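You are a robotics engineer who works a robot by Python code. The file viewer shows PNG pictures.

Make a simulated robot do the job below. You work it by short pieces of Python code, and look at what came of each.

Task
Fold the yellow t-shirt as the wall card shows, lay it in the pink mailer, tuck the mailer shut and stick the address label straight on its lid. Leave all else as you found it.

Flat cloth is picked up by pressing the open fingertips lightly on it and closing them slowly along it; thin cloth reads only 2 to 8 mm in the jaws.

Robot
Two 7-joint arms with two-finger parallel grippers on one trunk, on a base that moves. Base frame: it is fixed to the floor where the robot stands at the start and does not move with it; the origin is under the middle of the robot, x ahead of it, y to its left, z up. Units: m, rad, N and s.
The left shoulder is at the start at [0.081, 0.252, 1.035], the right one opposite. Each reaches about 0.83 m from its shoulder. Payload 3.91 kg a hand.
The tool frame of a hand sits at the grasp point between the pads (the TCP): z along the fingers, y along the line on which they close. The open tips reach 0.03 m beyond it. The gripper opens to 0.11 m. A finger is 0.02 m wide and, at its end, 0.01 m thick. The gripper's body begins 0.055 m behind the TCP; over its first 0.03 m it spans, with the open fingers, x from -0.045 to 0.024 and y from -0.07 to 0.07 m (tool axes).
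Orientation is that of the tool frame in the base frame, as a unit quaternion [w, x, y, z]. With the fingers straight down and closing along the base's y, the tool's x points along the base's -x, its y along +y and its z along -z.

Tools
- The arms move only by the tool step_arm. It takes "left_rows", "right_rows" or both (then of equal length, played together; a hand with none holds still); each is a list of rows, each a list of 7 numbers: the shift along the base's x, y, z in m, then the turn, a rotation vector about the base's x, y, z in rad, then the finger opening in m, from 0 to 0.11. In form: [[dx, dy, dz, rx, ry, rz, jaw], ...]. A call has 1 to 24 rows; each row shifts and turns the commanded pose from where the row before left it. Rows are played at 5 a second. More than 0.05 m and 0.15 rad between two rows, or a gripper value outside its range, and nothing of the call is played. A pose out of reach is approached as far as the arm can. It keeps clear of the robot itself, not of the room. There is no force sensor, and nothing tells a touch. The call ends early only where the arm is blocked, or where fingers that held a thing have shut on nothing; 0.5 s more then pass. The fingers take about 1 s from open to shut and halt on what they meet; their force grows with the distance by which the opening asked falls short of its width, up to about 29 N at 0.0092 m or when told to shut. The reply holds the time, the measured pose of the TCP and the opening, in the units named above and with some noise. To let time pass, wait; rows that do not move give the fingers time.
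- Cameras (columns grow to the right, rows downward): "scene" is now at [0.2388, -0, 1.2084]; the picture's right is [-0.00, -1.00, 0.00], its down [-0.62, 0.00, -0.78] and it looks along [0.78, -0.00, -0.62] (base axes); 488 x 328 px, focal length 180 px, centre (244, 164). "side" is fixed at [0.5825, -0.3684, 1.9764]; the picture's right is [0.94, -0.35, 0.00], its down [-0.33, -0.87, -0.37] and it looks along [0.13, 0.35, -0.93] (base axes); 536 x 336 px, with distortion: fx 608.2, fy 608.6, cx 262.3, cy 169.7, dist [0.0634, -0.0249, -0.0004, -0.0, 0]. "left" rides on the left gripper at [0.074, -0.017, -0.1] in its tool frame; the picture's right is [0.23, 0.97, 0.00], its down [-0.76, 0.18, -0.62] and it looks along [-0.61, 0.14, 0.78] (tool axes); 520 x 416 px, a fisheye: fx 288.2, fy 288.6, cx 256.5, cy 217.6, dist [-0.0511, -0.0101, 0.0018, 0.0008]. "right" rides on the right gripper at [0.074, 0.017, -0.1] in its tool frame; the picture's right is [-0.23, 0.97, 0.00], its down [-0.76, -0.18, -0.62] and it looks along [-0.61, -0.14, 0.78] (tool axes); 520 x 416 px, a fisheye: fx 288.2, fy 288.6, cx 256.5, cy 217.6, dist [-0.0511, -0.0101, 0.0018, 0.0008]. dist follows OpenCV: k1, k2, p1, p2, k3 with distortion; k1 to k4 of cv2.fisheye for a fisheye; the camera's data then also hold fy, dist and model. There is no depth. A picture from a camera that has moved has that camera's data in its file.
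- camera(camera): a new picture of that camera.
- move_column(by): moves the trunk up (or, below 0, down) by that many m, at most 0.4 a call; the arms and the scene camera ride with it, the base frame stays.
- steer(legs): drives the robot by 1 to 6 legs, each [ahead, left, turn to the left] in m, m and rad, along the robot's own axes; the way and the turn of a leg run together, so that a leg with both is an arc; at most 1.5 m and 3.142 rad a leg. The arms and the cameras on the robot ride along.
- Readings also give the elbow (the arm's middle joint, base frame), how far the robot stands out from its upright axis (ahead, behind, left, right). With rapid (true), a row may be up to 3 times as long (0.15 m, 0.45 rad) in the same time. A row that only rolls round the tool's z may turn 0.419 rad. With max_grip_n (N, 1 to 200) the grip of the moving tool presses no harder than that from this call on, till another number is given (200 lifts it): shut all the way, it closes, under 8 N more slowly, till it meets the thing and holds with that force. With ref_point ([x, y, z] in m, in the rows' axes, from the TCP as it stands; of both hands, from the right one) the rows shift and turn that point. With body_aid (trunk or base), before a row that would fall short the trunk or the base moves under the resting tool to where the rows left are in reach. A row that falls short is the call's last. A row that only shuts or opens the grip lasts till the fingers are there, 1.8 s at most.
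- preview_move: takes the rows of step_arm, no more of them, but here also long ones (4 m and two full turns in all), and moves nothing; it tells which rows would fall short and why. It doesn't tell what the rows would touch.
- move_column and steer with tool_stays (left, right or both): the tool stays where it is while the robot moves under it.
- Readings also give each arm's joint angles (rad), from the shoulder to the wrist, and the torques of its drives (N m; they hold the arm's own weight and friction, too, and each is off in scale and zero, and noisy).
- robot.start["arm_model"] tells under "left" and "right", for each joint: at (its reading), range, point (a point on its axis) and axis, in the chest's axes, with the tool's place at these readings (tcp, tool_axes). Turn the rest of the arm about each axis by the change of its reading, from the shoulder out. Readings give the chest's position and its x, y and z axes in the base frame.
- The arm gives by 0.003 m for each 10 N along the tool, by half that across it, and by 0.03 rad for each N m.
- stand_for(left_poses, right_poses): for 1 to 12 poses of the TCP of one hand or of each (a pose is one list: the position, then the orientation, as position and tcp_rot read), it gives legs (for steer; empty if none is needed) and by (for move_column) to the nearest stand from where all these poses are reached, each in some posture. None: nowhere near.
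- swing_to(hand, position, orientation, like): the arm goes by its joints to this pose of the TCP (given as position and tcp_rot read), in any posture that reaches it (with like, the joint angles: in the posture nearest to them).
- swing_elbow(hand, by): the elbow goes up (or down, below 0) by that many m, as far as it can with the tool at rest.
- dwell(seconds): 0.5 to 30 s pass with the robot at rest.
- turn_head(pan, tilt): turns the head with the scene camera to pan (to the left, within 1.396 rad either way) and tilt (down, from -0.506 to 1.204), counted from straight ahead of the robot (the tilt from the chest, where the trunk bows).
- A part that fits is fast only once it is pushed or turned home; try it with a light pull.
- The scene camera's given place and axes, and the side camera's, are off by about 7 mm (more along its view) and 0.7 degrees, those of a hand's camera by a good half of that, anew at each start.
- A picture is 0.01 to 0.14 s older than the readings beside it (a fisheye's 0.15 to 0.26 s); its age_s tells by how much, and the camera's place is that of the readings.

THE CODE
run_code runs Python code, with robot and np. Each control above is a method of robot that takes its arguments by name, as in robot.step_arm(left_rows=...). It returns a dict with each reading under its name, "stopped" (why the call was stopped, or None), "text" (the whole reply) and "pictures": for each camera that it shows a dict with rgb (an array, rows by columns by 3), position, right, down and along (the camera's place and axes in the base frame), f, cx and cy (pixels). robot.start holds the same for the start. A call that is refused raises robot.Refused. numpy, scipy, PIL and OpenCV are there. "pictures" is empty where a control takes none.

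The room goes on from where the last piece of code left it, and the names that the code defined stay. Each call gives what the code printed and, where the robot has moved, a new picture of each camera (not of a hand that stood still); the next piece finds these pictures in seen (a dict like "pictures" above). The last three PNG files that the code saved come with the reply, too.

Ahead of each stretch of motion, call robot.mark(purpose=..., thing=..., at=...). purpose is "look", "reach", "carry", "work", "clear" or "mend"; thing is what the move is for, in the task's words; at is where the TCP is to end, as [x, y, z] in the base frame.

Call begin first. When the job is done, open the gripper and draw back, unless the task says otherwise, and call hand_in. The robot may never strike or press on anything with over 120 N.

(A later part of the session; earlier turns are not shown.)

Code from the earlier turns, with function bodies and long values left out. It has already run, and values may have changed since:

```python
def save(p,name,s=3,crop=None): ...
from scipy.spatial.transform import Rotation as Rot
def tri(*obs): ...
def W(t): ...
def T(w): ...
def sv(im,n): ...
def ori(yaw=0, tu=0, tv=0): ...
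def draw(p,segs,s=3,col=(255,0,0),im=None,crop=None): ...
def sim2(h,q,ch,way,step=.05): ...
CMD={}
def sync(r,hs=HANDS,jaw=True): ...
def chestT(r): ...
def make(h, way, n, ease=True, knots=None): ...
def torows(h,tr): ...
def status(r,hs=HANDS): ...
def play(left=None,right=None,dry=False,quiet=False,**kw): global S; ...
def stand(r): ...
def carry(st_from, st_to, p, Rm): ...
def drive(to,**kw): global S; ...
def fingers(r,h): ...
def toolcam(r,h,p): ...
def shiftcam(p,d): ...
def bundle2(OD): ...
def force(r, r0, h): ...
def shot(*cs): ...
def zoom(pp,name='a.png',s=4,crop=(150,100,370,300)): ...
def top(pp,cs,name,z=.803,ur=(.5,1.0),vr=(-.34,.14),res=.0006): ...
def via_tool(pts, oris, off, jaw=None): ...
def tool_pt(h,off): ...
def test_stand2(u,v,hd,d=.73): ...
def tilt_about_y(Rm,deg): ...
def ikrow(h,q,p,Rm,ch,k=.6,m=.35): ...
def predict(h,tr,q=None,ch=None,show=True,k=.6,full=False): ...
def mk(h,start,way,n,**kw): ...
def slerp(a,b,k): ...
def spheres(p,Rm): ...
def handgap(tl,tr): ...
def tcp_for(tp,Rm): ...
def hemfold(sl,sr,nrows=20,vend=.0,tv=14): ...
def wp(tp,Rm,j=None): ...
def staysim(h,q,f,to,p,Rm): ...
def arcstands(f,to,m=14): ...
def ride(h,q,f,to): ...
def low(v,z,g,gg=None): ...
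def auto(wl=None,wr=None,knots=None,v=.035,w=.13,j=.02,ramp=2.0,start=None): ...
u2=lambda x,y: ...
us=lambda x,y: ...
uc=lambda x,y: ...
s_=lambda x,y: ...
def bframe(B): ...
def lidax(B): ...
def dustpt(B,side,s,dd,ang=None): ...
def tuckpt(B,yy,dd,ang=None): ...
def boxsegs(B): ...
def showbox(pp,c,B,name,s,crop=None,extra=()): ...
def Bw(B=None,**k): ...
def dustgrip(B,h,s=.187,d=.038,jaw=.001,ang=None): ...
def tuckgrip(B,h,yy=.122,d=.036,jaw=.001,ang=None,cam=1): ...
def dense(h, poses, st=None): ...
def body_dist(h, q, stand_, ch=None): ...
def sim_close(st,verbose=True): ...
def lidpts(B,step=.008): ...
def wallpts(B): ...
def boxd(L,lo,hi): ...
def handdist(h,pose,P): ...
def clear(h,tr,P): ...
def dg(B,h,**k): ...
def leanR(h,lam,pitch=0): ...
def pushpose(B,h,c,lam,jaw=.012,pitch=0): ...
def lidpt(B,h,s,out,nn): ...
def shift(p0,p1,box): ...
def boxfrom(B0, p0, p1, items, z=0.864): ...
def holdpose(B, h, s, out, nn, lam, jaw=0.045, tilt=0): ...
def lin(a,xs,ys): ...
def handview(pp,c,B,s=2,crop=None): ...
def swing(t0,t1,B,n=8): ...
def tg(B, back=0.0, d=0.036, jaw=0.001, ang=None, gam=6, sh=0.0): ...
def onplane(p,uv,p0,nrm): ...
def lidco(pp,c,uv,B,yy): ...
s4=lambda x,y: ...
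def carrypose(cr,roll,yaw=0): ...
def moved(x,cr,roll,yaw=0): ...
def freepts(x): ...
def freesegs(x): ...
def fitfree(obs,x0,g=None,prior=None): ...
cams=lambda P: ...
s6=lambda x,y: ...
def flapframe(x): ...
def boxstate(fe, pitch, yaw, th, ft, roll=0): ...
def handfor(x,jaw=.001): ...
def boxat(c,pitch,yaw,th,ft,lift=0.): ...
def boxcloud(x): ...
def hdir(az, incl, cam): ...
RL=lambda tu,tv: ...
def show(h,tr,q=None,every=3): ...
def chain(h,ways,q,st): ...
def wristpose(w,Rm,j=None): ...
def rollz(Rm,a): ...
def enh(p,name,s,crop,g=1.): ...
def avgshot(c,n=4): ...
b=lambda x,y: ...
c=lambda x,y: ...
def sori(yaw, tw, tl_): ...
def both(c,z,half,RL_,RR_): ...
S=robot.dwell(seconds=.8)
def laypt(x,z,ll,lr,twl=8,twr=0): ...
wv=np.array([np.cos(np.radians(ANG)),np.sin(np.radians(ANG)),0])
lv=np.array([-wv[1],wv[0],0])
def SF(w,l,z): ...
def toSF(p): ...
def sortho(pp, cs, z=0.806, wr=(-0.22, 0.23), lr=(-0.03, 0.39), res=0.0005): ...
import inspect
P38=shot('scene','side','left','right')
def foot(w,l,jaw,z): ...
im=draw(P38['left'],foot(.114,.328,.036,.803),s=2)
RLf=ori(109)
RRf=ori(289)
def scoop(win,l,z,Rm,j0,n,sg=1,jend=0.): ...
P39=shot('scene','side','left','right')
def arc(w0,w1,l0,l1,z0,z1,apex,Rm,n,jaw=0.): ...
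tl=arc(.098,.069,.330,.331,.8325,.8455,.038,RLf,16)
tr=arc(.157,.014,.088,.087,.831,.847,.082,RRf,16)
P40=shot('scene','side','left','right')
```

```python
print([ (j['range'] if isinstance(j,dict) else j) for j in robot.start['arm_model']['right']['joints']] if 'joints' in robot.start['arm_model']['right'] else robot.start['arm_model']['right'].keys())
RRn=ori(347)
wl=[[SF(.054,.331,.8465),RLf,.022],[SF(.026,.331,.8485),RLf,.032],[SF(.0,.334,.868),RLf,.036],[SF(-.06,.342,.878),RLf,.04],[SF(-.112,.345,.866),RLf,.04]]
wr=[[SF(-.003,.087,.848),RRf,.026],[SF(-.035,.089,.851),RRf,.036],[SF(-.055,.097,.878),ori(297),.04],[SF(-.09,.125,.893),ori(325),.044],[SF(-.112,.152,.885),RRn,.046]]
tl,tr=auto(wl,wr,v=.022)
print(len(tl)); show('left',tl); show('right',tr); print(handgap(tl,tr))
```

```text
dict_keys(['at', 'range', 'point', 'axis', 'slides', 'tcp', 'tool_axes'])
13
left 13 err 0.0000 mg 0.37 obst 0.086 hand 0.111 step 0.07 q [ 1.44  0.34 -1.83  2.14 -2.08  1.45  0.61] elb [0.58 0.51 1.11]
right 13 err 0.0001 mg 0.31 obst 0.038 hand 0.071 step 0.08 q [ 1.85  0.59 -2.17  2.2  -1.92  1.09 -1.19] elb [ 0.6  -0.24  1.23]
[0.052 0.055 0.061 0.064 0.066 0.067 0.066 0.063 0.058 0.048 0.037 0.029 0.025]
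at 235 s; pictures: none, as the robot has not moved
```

```python
robot.mark(purpose='reach',thing='yellow t-shirt',at=[float(x) for x in W(SF(-.112,.16,.842))])
tl,tr=auto(wl,wr,v=.018)
r=play(tl,tr)
P41=shot('scene','side','left','right')
sv(np.hstack([sortho(P41,['side','scene'])]),'a.png')
sv(np.hstack([sortho(P41,['left','right'],z=.808)]),'b.png')
save(P41['right'],'c.png',s=2)
```

```text
left [0.5259 0.212  0.8663] off [ 0.5 -1.4  0.3] rot [ 0.   0.1 -0.6] gap 0.0395 q [ 1.45  0.33 -1.84  2.13 -2.07  1.45  0.6 ] tau [12.37, -1.86, 6.6, 1.8, 0.23, -0.22, -0.14] elb [0.58 0.51 1.11]
right [0.5882 0.0301 0.8843] off [ 0.  -0.7 -0.7] rot [-0.1  0.3  0.2] gap 0.0463 q [ 1.86  0.59 -2.18  2.2  -1.91  1.09 -1.2 ] tau [18.23, 2.58, 3.13, 1.31, -0.1, -0.06, 0.11] elb [ 0.6  -0.24  1.23]
at 238 s; pictures: scene, right, left, side, a.png, b.png, c.png
```

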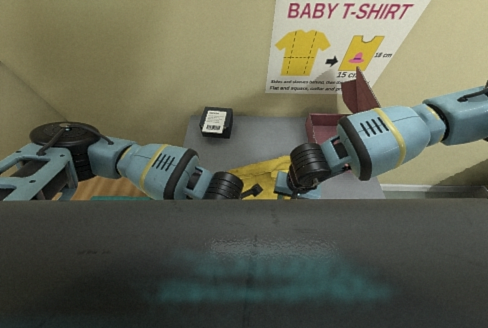

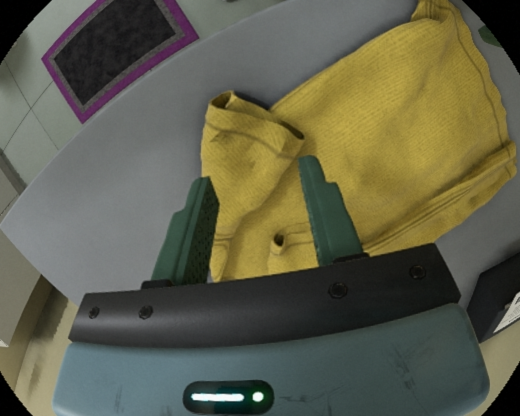

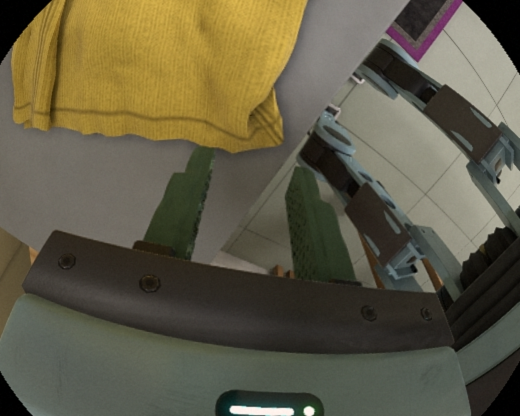

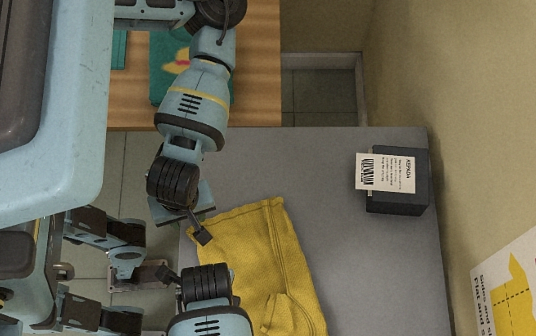

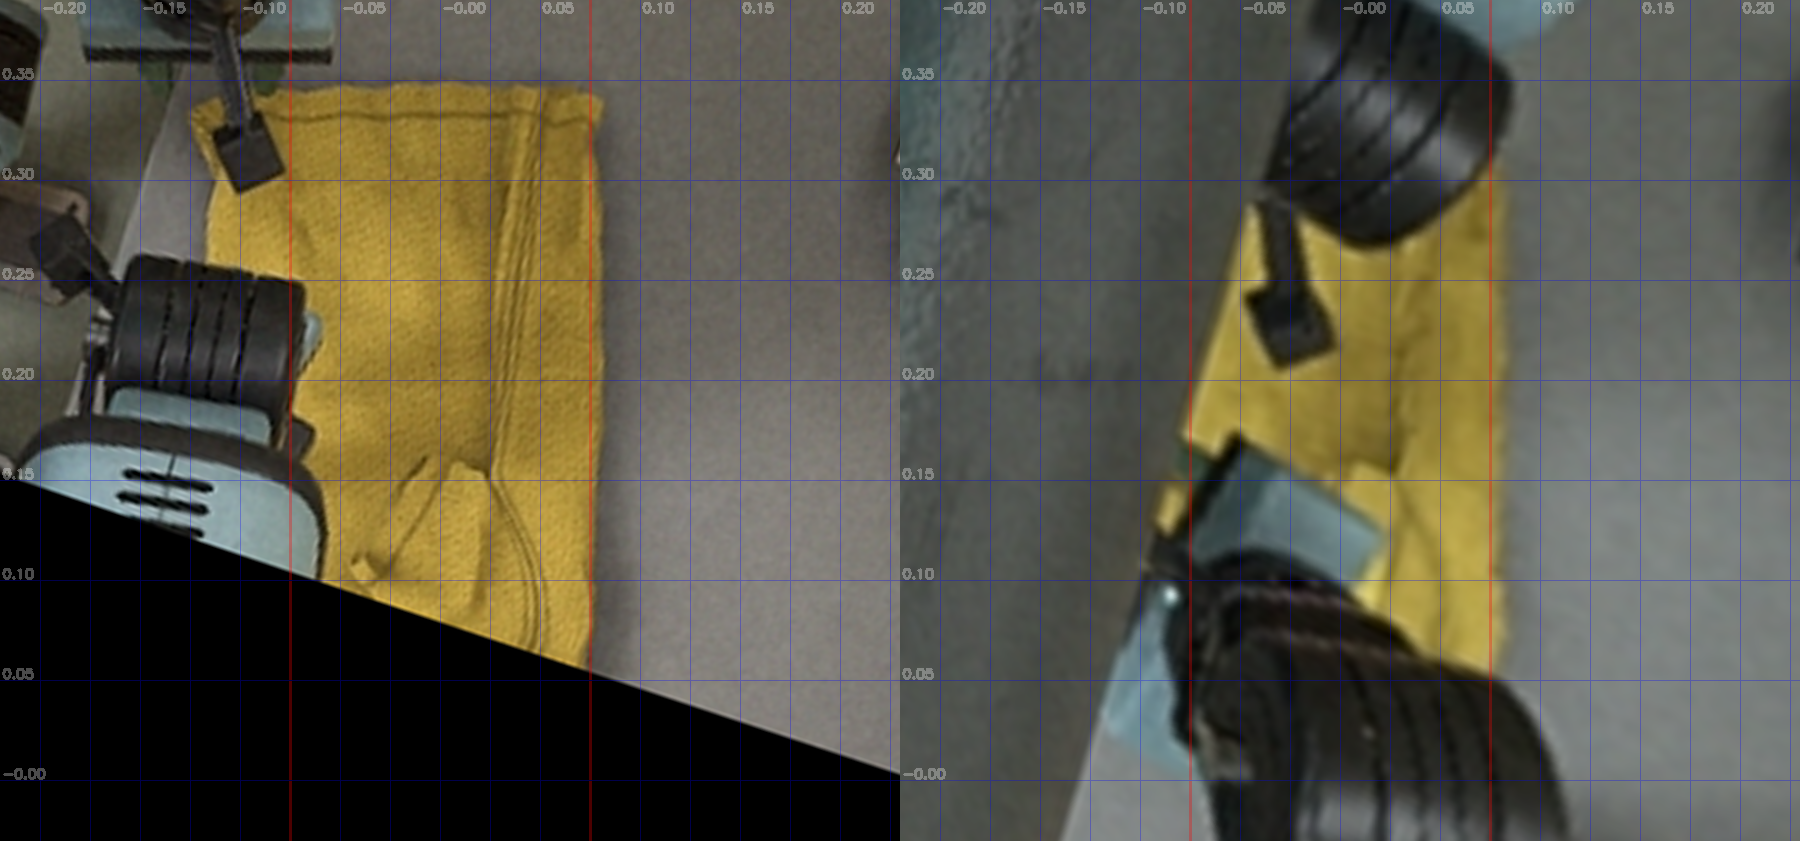

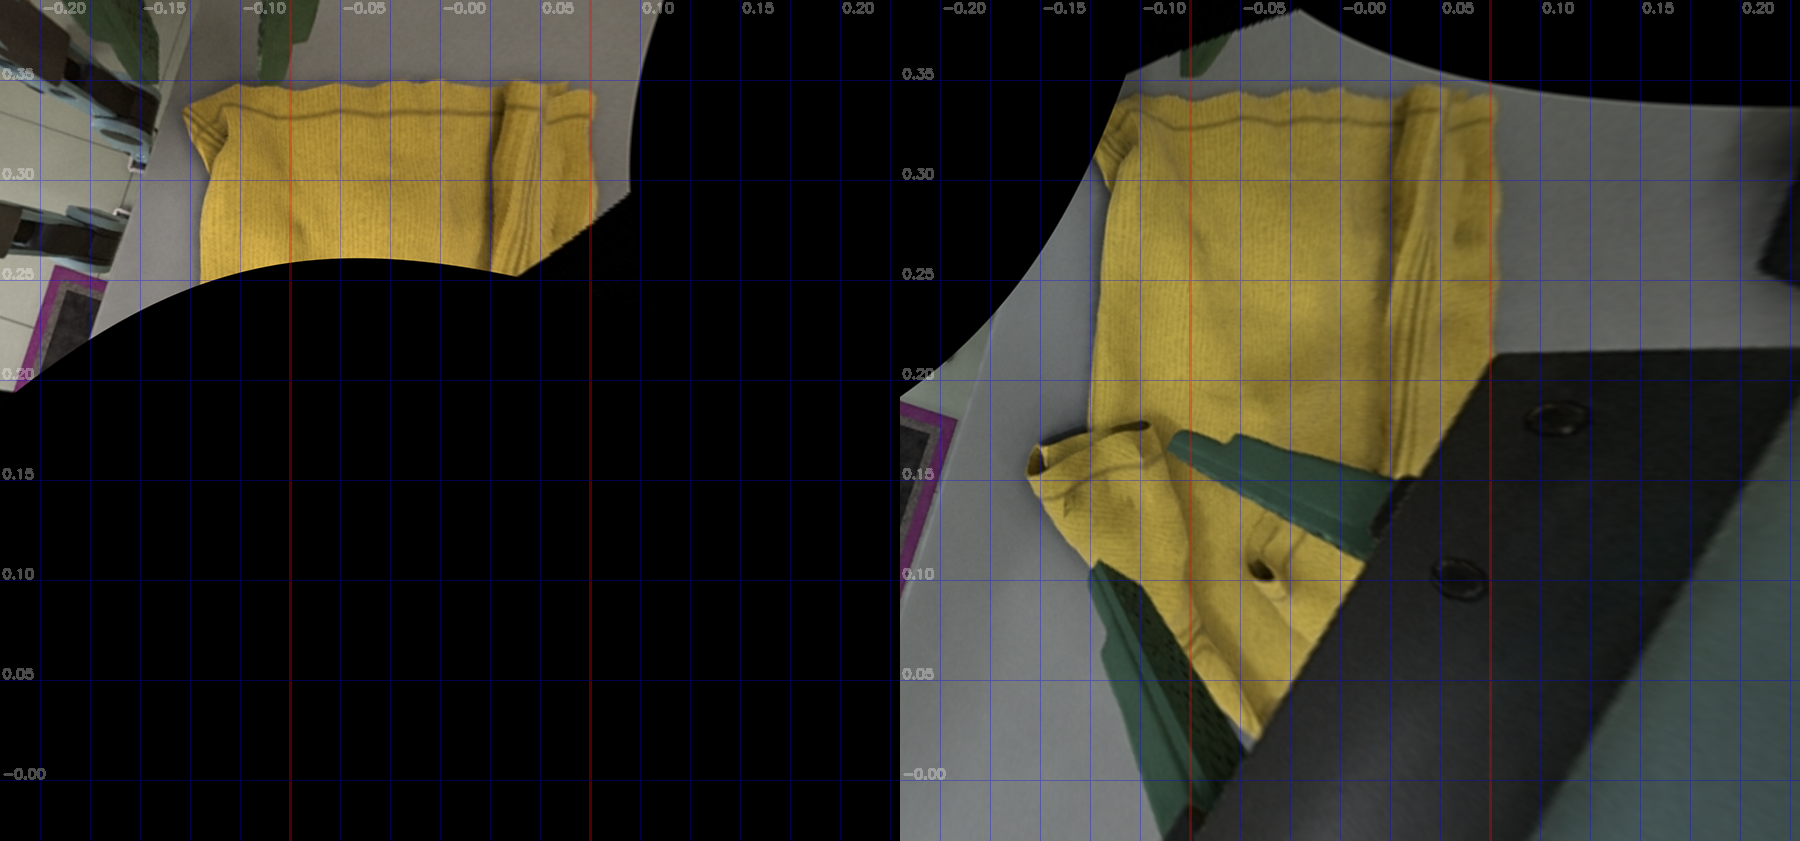

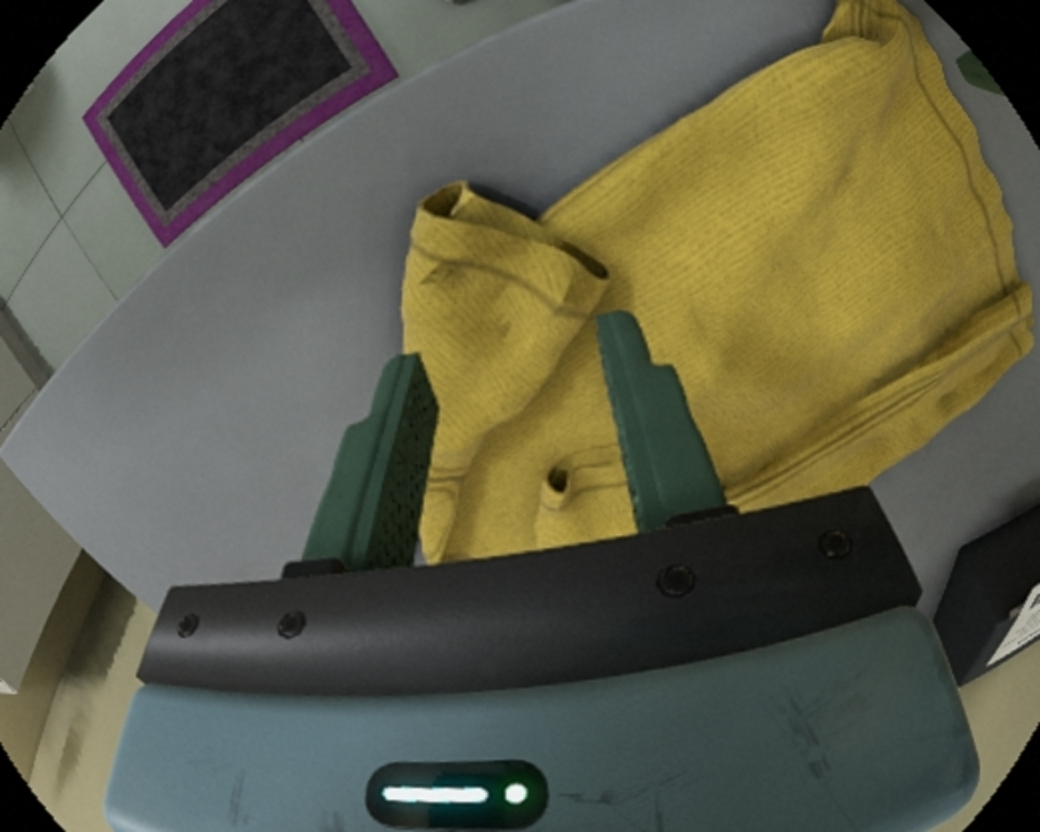

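```python
save(P40['right'],'a.png',s=5,crop=(0,70,220,290))
save(P41['right'],'b.png',s=5,crop=(170,70,390,290))
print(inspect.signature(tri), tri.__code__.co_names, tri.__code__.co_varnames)
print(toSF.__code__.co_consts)
```

```text
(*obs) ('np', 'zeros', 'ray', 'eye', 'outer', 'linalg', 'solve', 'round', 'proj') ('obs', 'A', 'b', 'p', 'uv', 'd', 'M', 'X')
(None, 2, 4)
at 238 s; pictures: a.png, b.png
```

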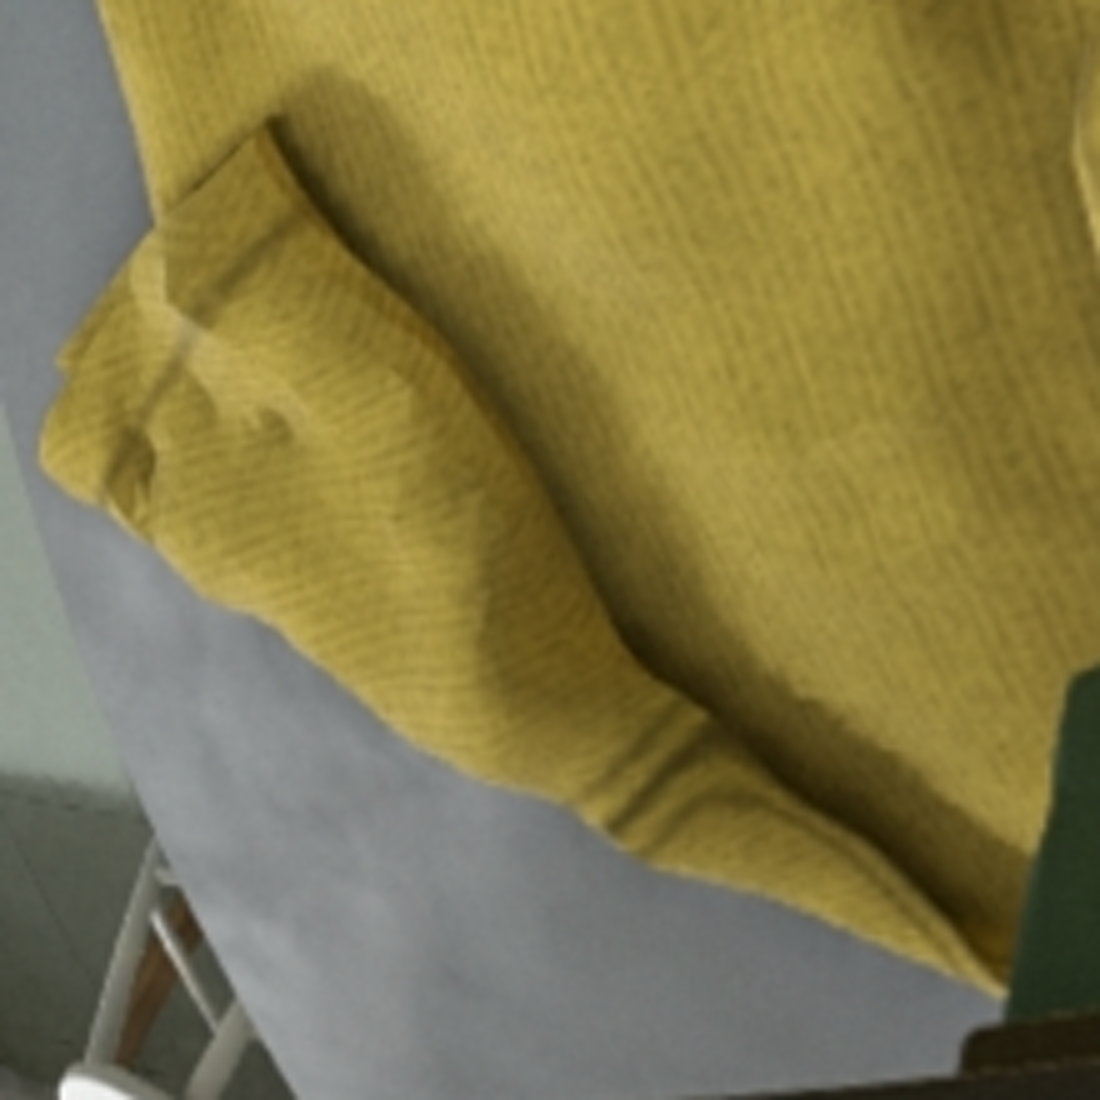

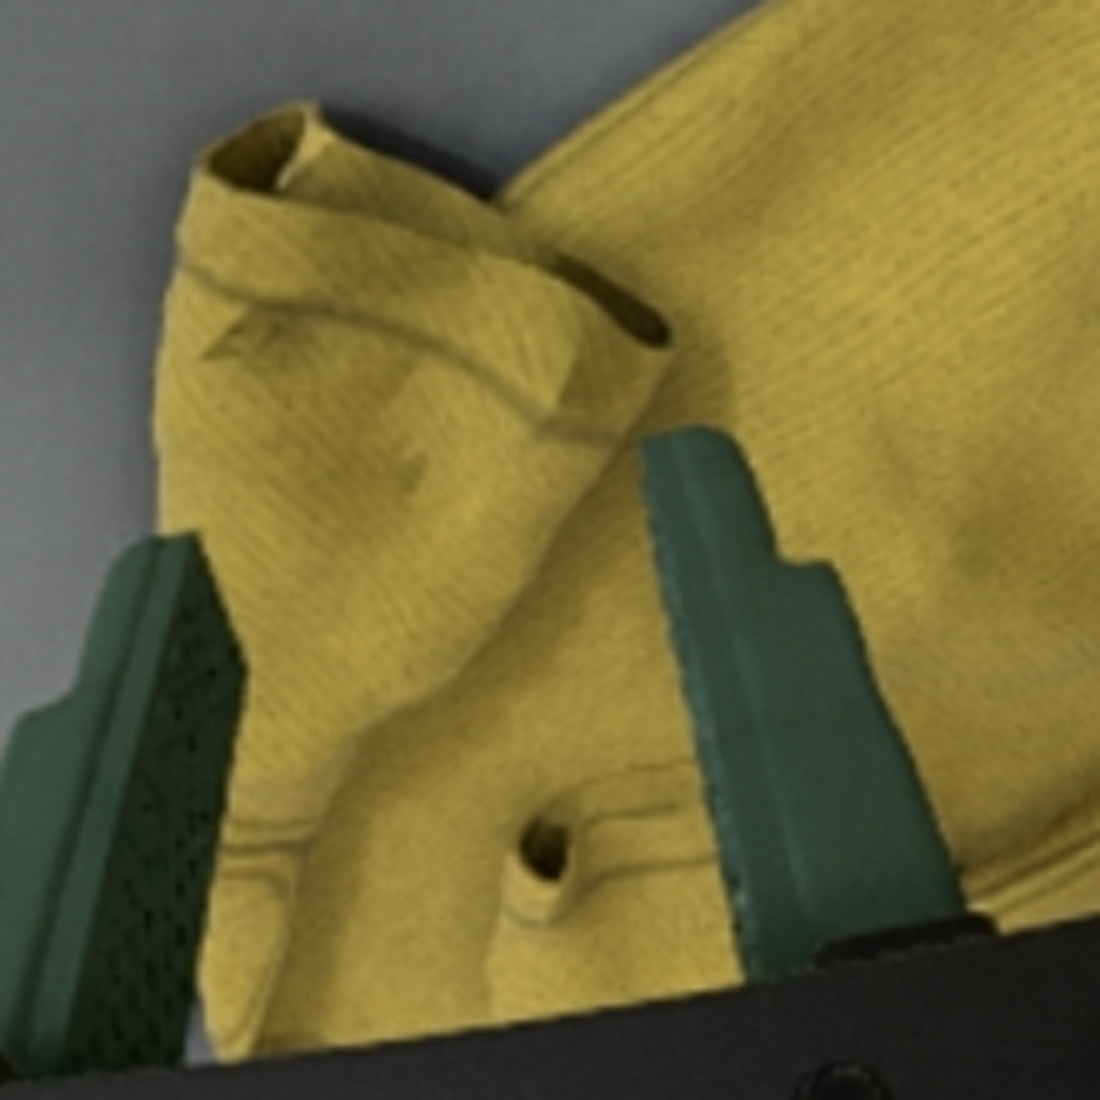

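```python
A=lambda x,y:(P40['right'],(x/5-.4,70+y/5-.4))
B_=lambda x,y:(P41['right'],(170+x/5-.4,70+y/5-.4))
for nm,a,b in [('corner',(268,125),(668,335)),('stitch end',(312,212),(622,440)),('stitch ridge',(190,325),(470,365)),('dimple',(270,428),(415,470)),('bottom',(60,355),(310,103)),('seam',(705,715),(308,835)),('fold',(42,455),(197,165))]:
    X=tri(A(*a),B_(*b))
    X0=X[0] if isinstance(X,tuple) else X
    print(nm,toSF(T(X0)),np.round(X0[2],4),X[1] if isinstance(X,tuple) else '')
```

```text
corner [-0.0928  0.1724] 0.8047 [array([-0.6, -4.2]), array([-3.5,  2.2])]
stitch end [-0.087   0.1586] 0.8094 [array([-0.6, -4. ]), array([-3.1,  2.1])]
stitch ridge [-0.1108  0.1538] 0.8144 [array([-0.4, -2.5]), array([-2.1,  1.6])]
dimple [-0.1048  0.1367] 0.8141 [array([-0.6, -4.1]), array([-3. ,  2.6])]
bottom [-0.149   0.1627] 0.8078 [array([-0.6, -3.3]), array([-3.3,  2.5])]
seam [-0.067   0.0745] 0.8074 [array([-0.3, -2.1]), array([-1.1,  1.3])]
fold [-0.1542  0.1506] 0.8161 [array([-0.3, -1.9]), array([-1.9,  1.5])]
at 238 s; pictures: none, as the robot has not moved
```

```python
e=np.array([np.cos(np.radians(58)),np.sin(np.radians(58))])
pin=np.array([-.114,.148])
def rp(j,z=.836): 
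    c=pin+e*max(j,.004)/2
    return [SF(c[0],c[1],z),RRn,float(j)]
def leanL(a): 
    return Rot.from_rotvec(np.radians(a)*np.r_[wv,0][:3]).as_matrix()@RLf if len(wv)==2 else None
print(wv,lv)
for a in (0,-6,-10):
    R_=leanL(a); print(a,R_[:,2].round(2))
    l1=[SF(-.113,.331,.803)-.03*R_[:,2],R_,.041]
    print(handgap([l1],[rp(.042)]), handgap([[CMD['left'][0],R_,.04]],[rp(.042)]))
```

```text
[0.9455 0.3256 0.    ] [-0.3256  0.9455  0.    ]
Traceback (most recent call last):
  File "code144", line 10, in <module>
    R_=leanL(a); print(a,R_[:,2].round(2))
                         ~~^^^^^
TypeError: 'NoneType' object is not subscriptable
at 238 s; pictures: none, as the robot has not moved
```

```python
def leanL(a): return Rot.from_rotvec(np.radians(a)*wv).as_matrix()@RLf
for a in (0,-5,-10):
    R_=leanL(a); print(a,R_[:,2].round(2))
    l1=[SF(-.113,.331,.803)-.03*R_[:,2],R_,.041]
    print(handgap([l1],[rp(.042)]), handgap([[CMD['left'][0],R_,.04]],[rp(.042)]))
```

```text
0 [ 0.  0. -1.]
[0.006] [0.026]
-5 [ 0.03 -0.08 -1.  ]
[0.017] [0.035]
-10 [ 0.06 -0.16 -0.98]
[0.029] [0.043]
at 238 s; pictures: none, as the robot has not moved
```

```python
RLn=leanL(-7)
def lp(j,w=-.093,l=.330,z=.8036): return [SF(w-max(j,.004)/2,l,z)-.03*RLn[:,2],RLn,float(j)]
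tl,tr=auto([lp(.04)],[rp(.042)],v=.014)
for k in range(1,9):
    tl.append(lp(.04*(1-k/8))); tr.append(rp(.042*(1-k/8)))
tl+=[tl[-1]]; tr+=[tr[-1]]
print(handgap(tl,tr).min()); show('left',tl); show('right',tr)
r=play(tl,tr)
P42=shot('scene','side','left','right')
save(P42['right'],'b.png',s=2)
save(P42['left'],'c.png',s=2)
```

```text
0.021
left 15 err 0.0001 mg 0.38 obst 0.232 hand 0.237 step 0.04 q [ 1.4   0.39 -1.87  2.07 -2.21  1.28  0.54] elb [0.57 0.53 1.09]
right 15 err 0.0000 mg 0.32 obst 0.092 hand 0.121 step 0.03 q [ 1.75  0.56 -2.22  2.11 -2.02  1.04 -1.18] elb [ 0.6  -0.23  1.19]
left [0.5459 0.2061 0.8337] off [ 0.7 -2.   0.3] rot [ 0.1  0.1 -0.5] gap 0.0034 q [ 1.4   0.38 -1.87  2.07 -2.2   1.28  0.53] tau [13.13, -2.0, 6.44, 1.78, 0.03, -0.27, -0.06] elb [0.57 0.53 1.1 ]
right [0.5879 0.028  0.8357] off [-0.2 -0.4 -0.3] rot [-0.1 -0.1  0.1] gap 0.0029 q [ 1.76  0.55 -2.23  2.12 -2.02  1.03 -1.17] tau [19.09, 2.95, 2.64, 1.63, -0.05, -0.07, 0.08] elb [ 0.6  -0.23  1.2 ]
at 242 s; pictures: scene, right, left, side, b.png, c.png
```

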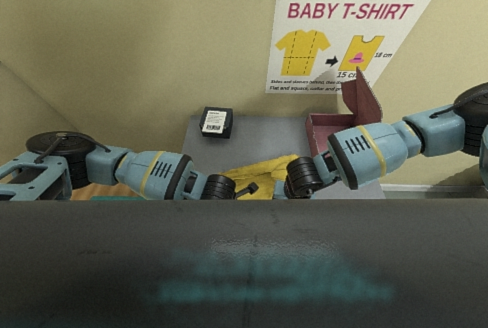

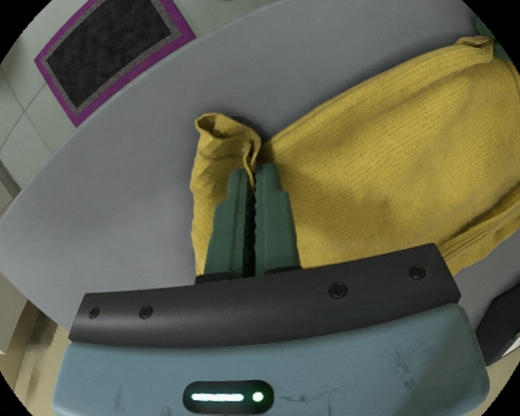

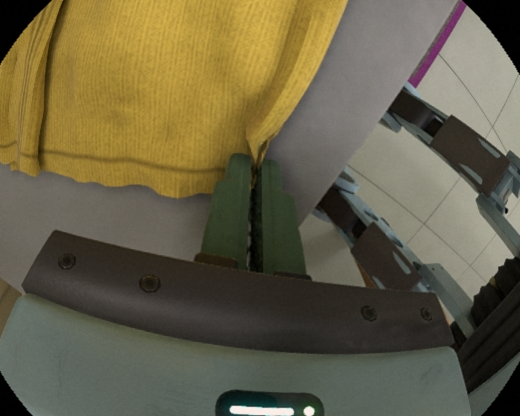

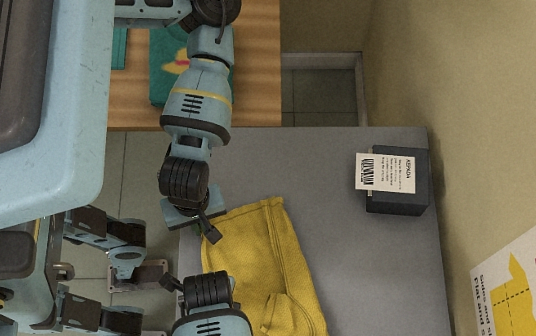

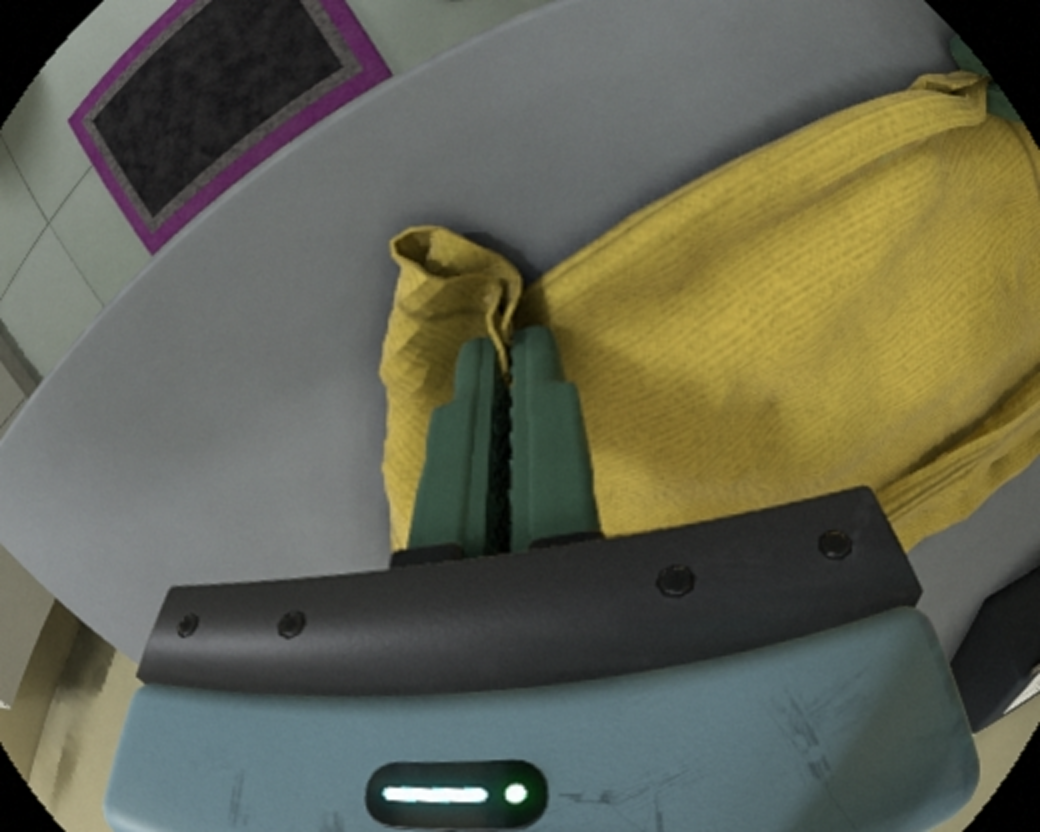

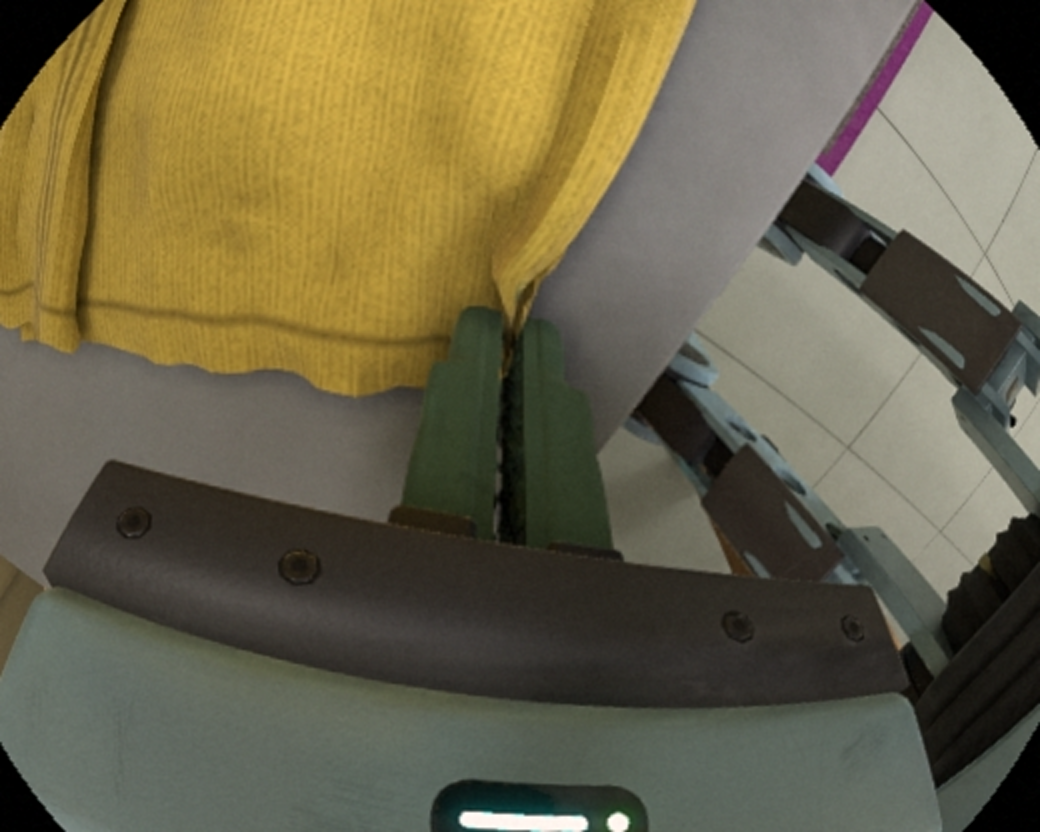

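```python
robot.mark(purpose='work',thing='yellow t-shirt',at=[float(x) for x in W(SF(.008,.093,.852))])
wr=[[SF(-.121,.138,.858),ori(343),0.],[SF(-.143,.113,.870),ori(330),0.],[SF(-.166,.092,.862),ori(317),0.]]
wl=[[SF(-.098,.331,.808)-.03*RLn[:,2],RLn,0.]]
tl,tr=auto(wl,wr,v=.013)
print(handgap(tl,tr).min()); show('left',tl); show('right',tr)
r=play(tl,tr)
P43=shot('scene','side','left','right')
sv(np.hstack([sortho(P43,['side','scene'])]),'a.png')
sv(np.hstack([sortho(P43,['left','right'],z=.806)]),'b.png')
save(P43['right'],'c.png',s=2)
```

```text
0.029
left 10 err 0.0000 mg 0.42 obst 0.232 hand 0.238 step 0.00 q [ 1.4   0.39 -1.87  2.09 -2.2   1.29  0.56] elb [0.57 0.53 1.1 ]
right 10 err 0.0001 mg 0.19 obst 0.096 hand 0.124 step 0.06 q [ 1.77  0.86 -2.22  2.32 -2.11  1.11 -0.76] elb [ 0.55 -0.31  1.2 ]
left [0.5429 0.2067 0.8376] off [ 0.9 -1.4 -0.2] rot [ 0.1 -0.  -0.5] gap 0.0034 q [ 1.41  0.38 -1.87  2.09 -2.2   1.29  0.55] tau [13.07, -1.46, 6.57, 1.91, 0.16, -0.23, -0.13] elb [0.57 0.53 1.1 ]
right [ 0.5569 -0.0445  0.8611] off [ 0.2 -1.1 -0.9] rot [0.2 0.2 0.2] gap 0.0029 q [ 1.73  0.89 -2.17  2.32 -2.11  1.14 -0.79] tau [14.9, 2.69, 2.26, 2.28, 0.02, 0.02, 0.07] elb [ 0.54 -0.32  1.19]
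at 244 s; pictures: scene, right, left, side, a.png, b.png, c.png
```

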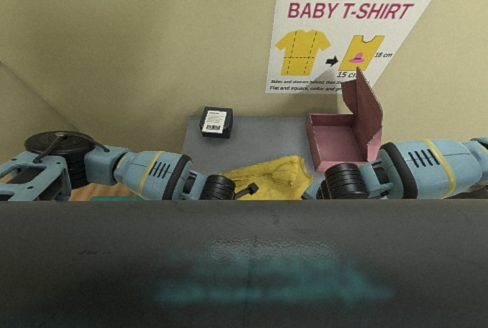

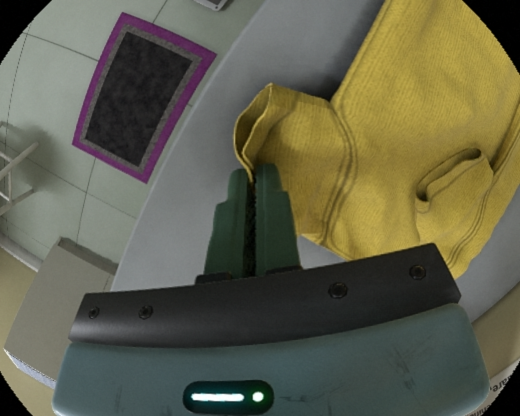

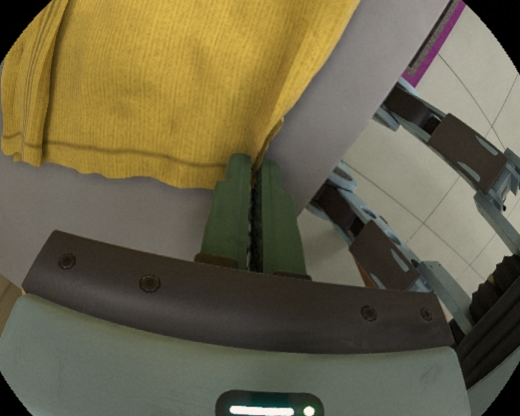

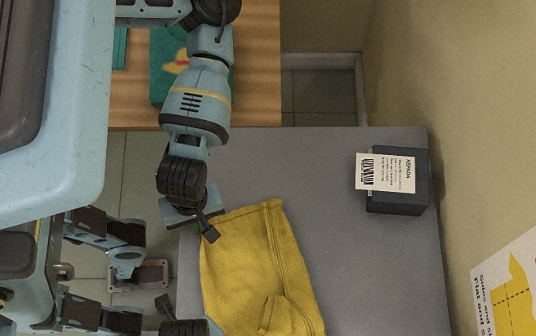

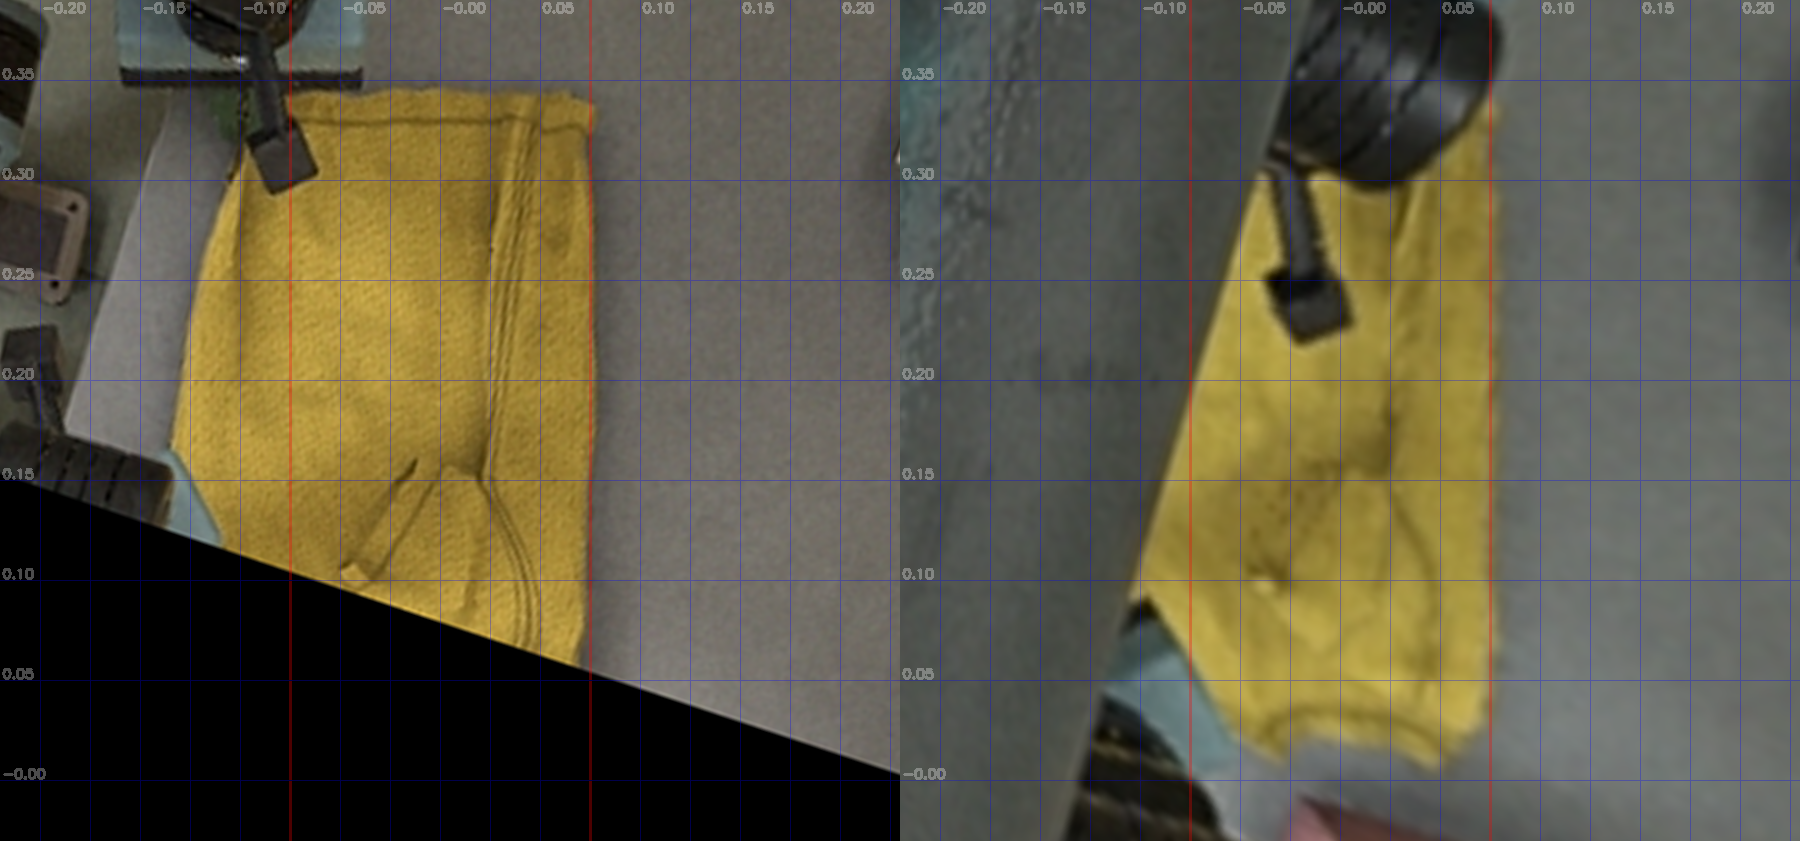

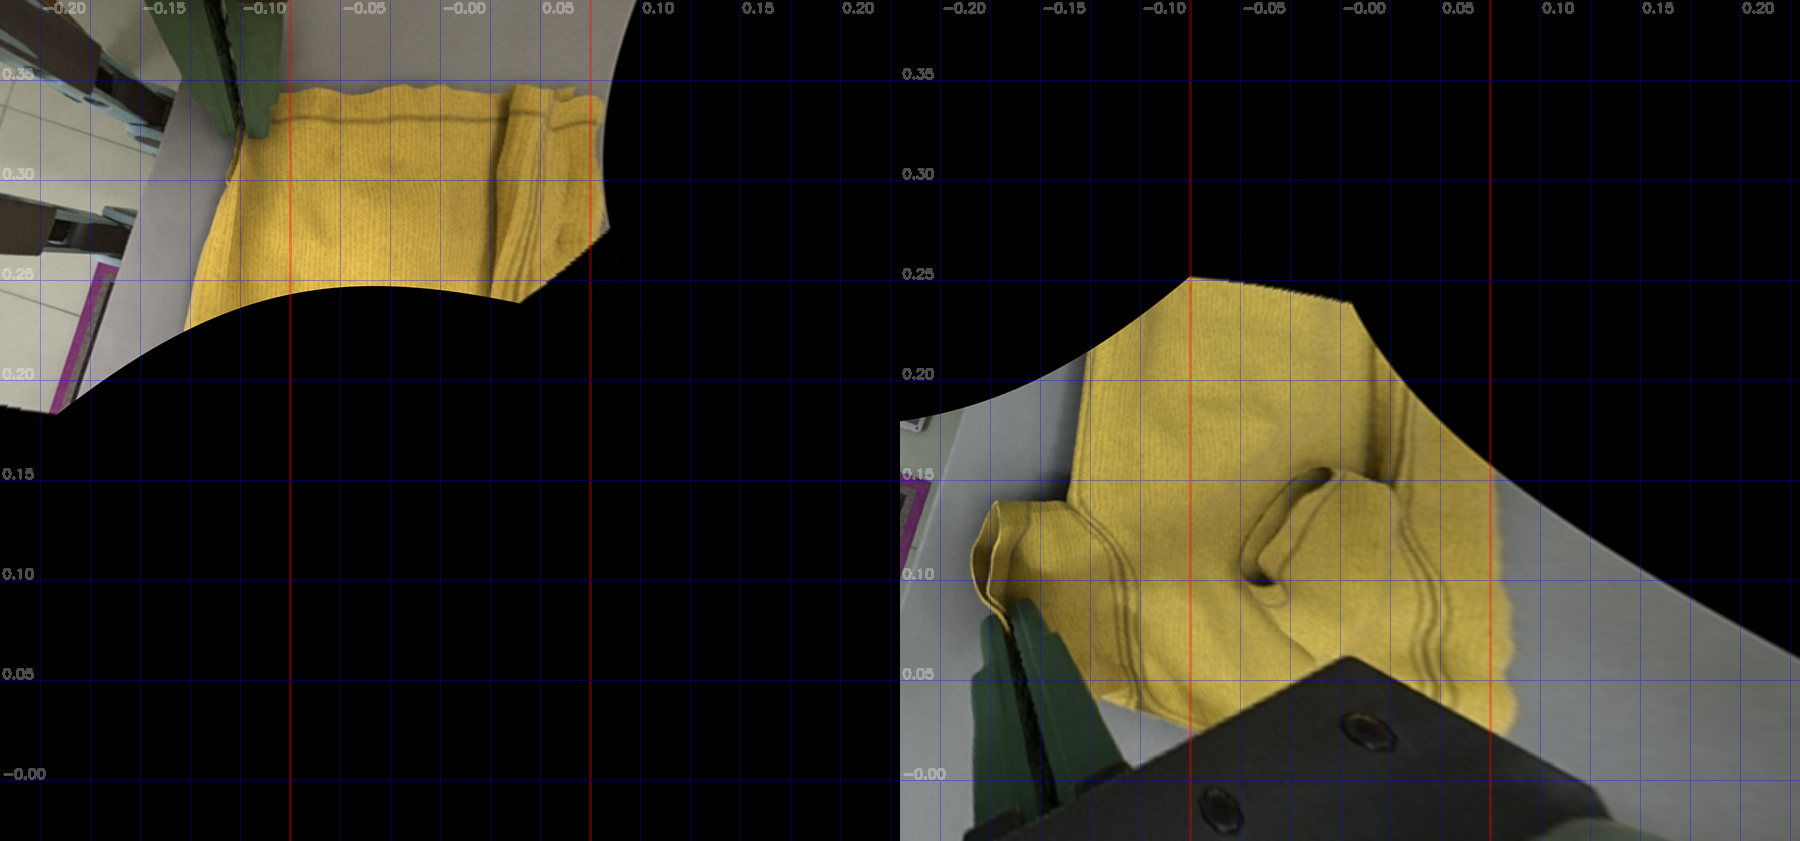

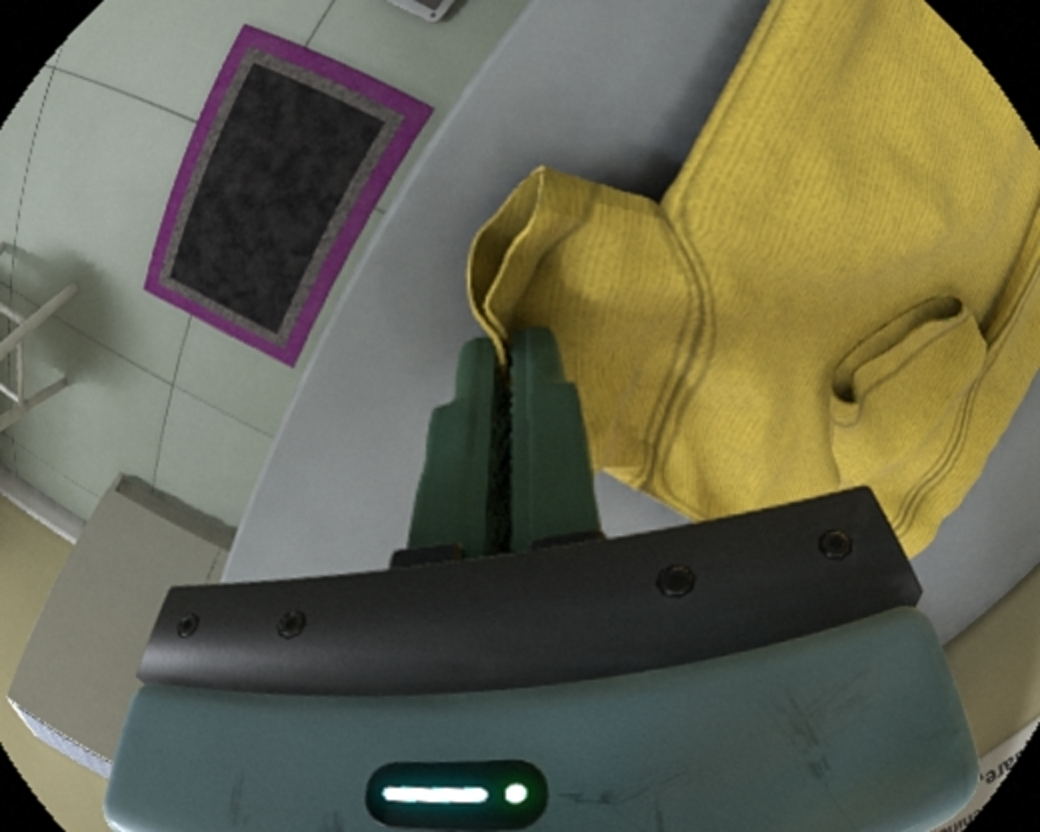

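```python
n=18
tl=arc(-.098,-.069,.331,.331,.8378,.8455,.034,RLf,n); tr=[]
for k in range(1,n+1):
    s=k/n; s=s*s*(3-2*s)*.5+s*.5
    a=np.radians(18+s*(180-18-0))
    w=-.083-.0875*np.cos(a)+.003*s
    z=.832+.092*np.sin(a)+.021*s**2
    tr.append([SF(w,.092-.002*s,z),ori(317-50*s),0.])
    R_=slerp(RLn,RLf,s); tl[k-1][1]=R_; tl[k-1][0]=tl[k-1][0]+(1-s)*(np.array([0,0,-.03])-.03*RLn[:,2])
print([np.r_[toSF(x[0]),x[0][2]].round(3).tolist() for x in tr][::3],toSF(tr[-1][0]),tr[-1][0][2])
print(handgap(tl,tr).min()); show('left',tl); show('right',tr)
r=play(tl,tr)
P44=shot('scene','side','left','right')
sv(np.hstack([sortho(P44,['side','scene'])]),'a.png')
sv(np.hstack([sortho(P44,['left','right'],z=.806)]),'b.png')
```

```text
[[-0.163, 0.092, 0.868], [-0.143, 0.092, 0.899], [-0.102, 0.091, 0.924], [-0.051, 0.091, 0.925], [-0.012, 0.09, 0.901], [0.005, 0.09, 0.869]] [0.0075 0.09  ] 0.853
0.054
left 18 err 0.0001 mg 0.40 obst 0.206 hand 0.211 step 0.02 q [ 1.46  0.34 -1.84  1.99 -2.05  1.37  0.47] elb [0.59 0.51 1.11]
right 18 err 0.0001 mg 0.18 obst 0.039 hand 0.068 step 0.06 q [ 1.68  0.59 -1.96  1.71 -1.76  1.13 -0.3 ] elb [ 0.6  -0.24  1.18]
left [0.5717 0.2126 0.8452] off [ 1.1 -1.5 -0.3] rot [-0.2 -0.2 -0.4] gap 0.0034 q [ 1.46  0.34 -1.84  1.98 -2.05  1.37  0.46] tau [13.33, -1.88, 6.7, 1.34, 0.08, -0.33, -0.07] elb [0.58 0.51 1.11]
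right [0.7216 0.0104 0.852 ] off [ 0.2 -0.7 -1. ] rot [0.  0.  0.1] gap 0.0029 q [ 1.69  0.59 -1.98  1.7  -1.76  1.11 -0.3 ] tau [22.2, 3.33, 3.73, 0.32, -0.06, -0.12, 0.08] elb [ 0.6  -0.24  1.18]
at 248 s; pictures: scene, right, left, side, a.png, b.png
```

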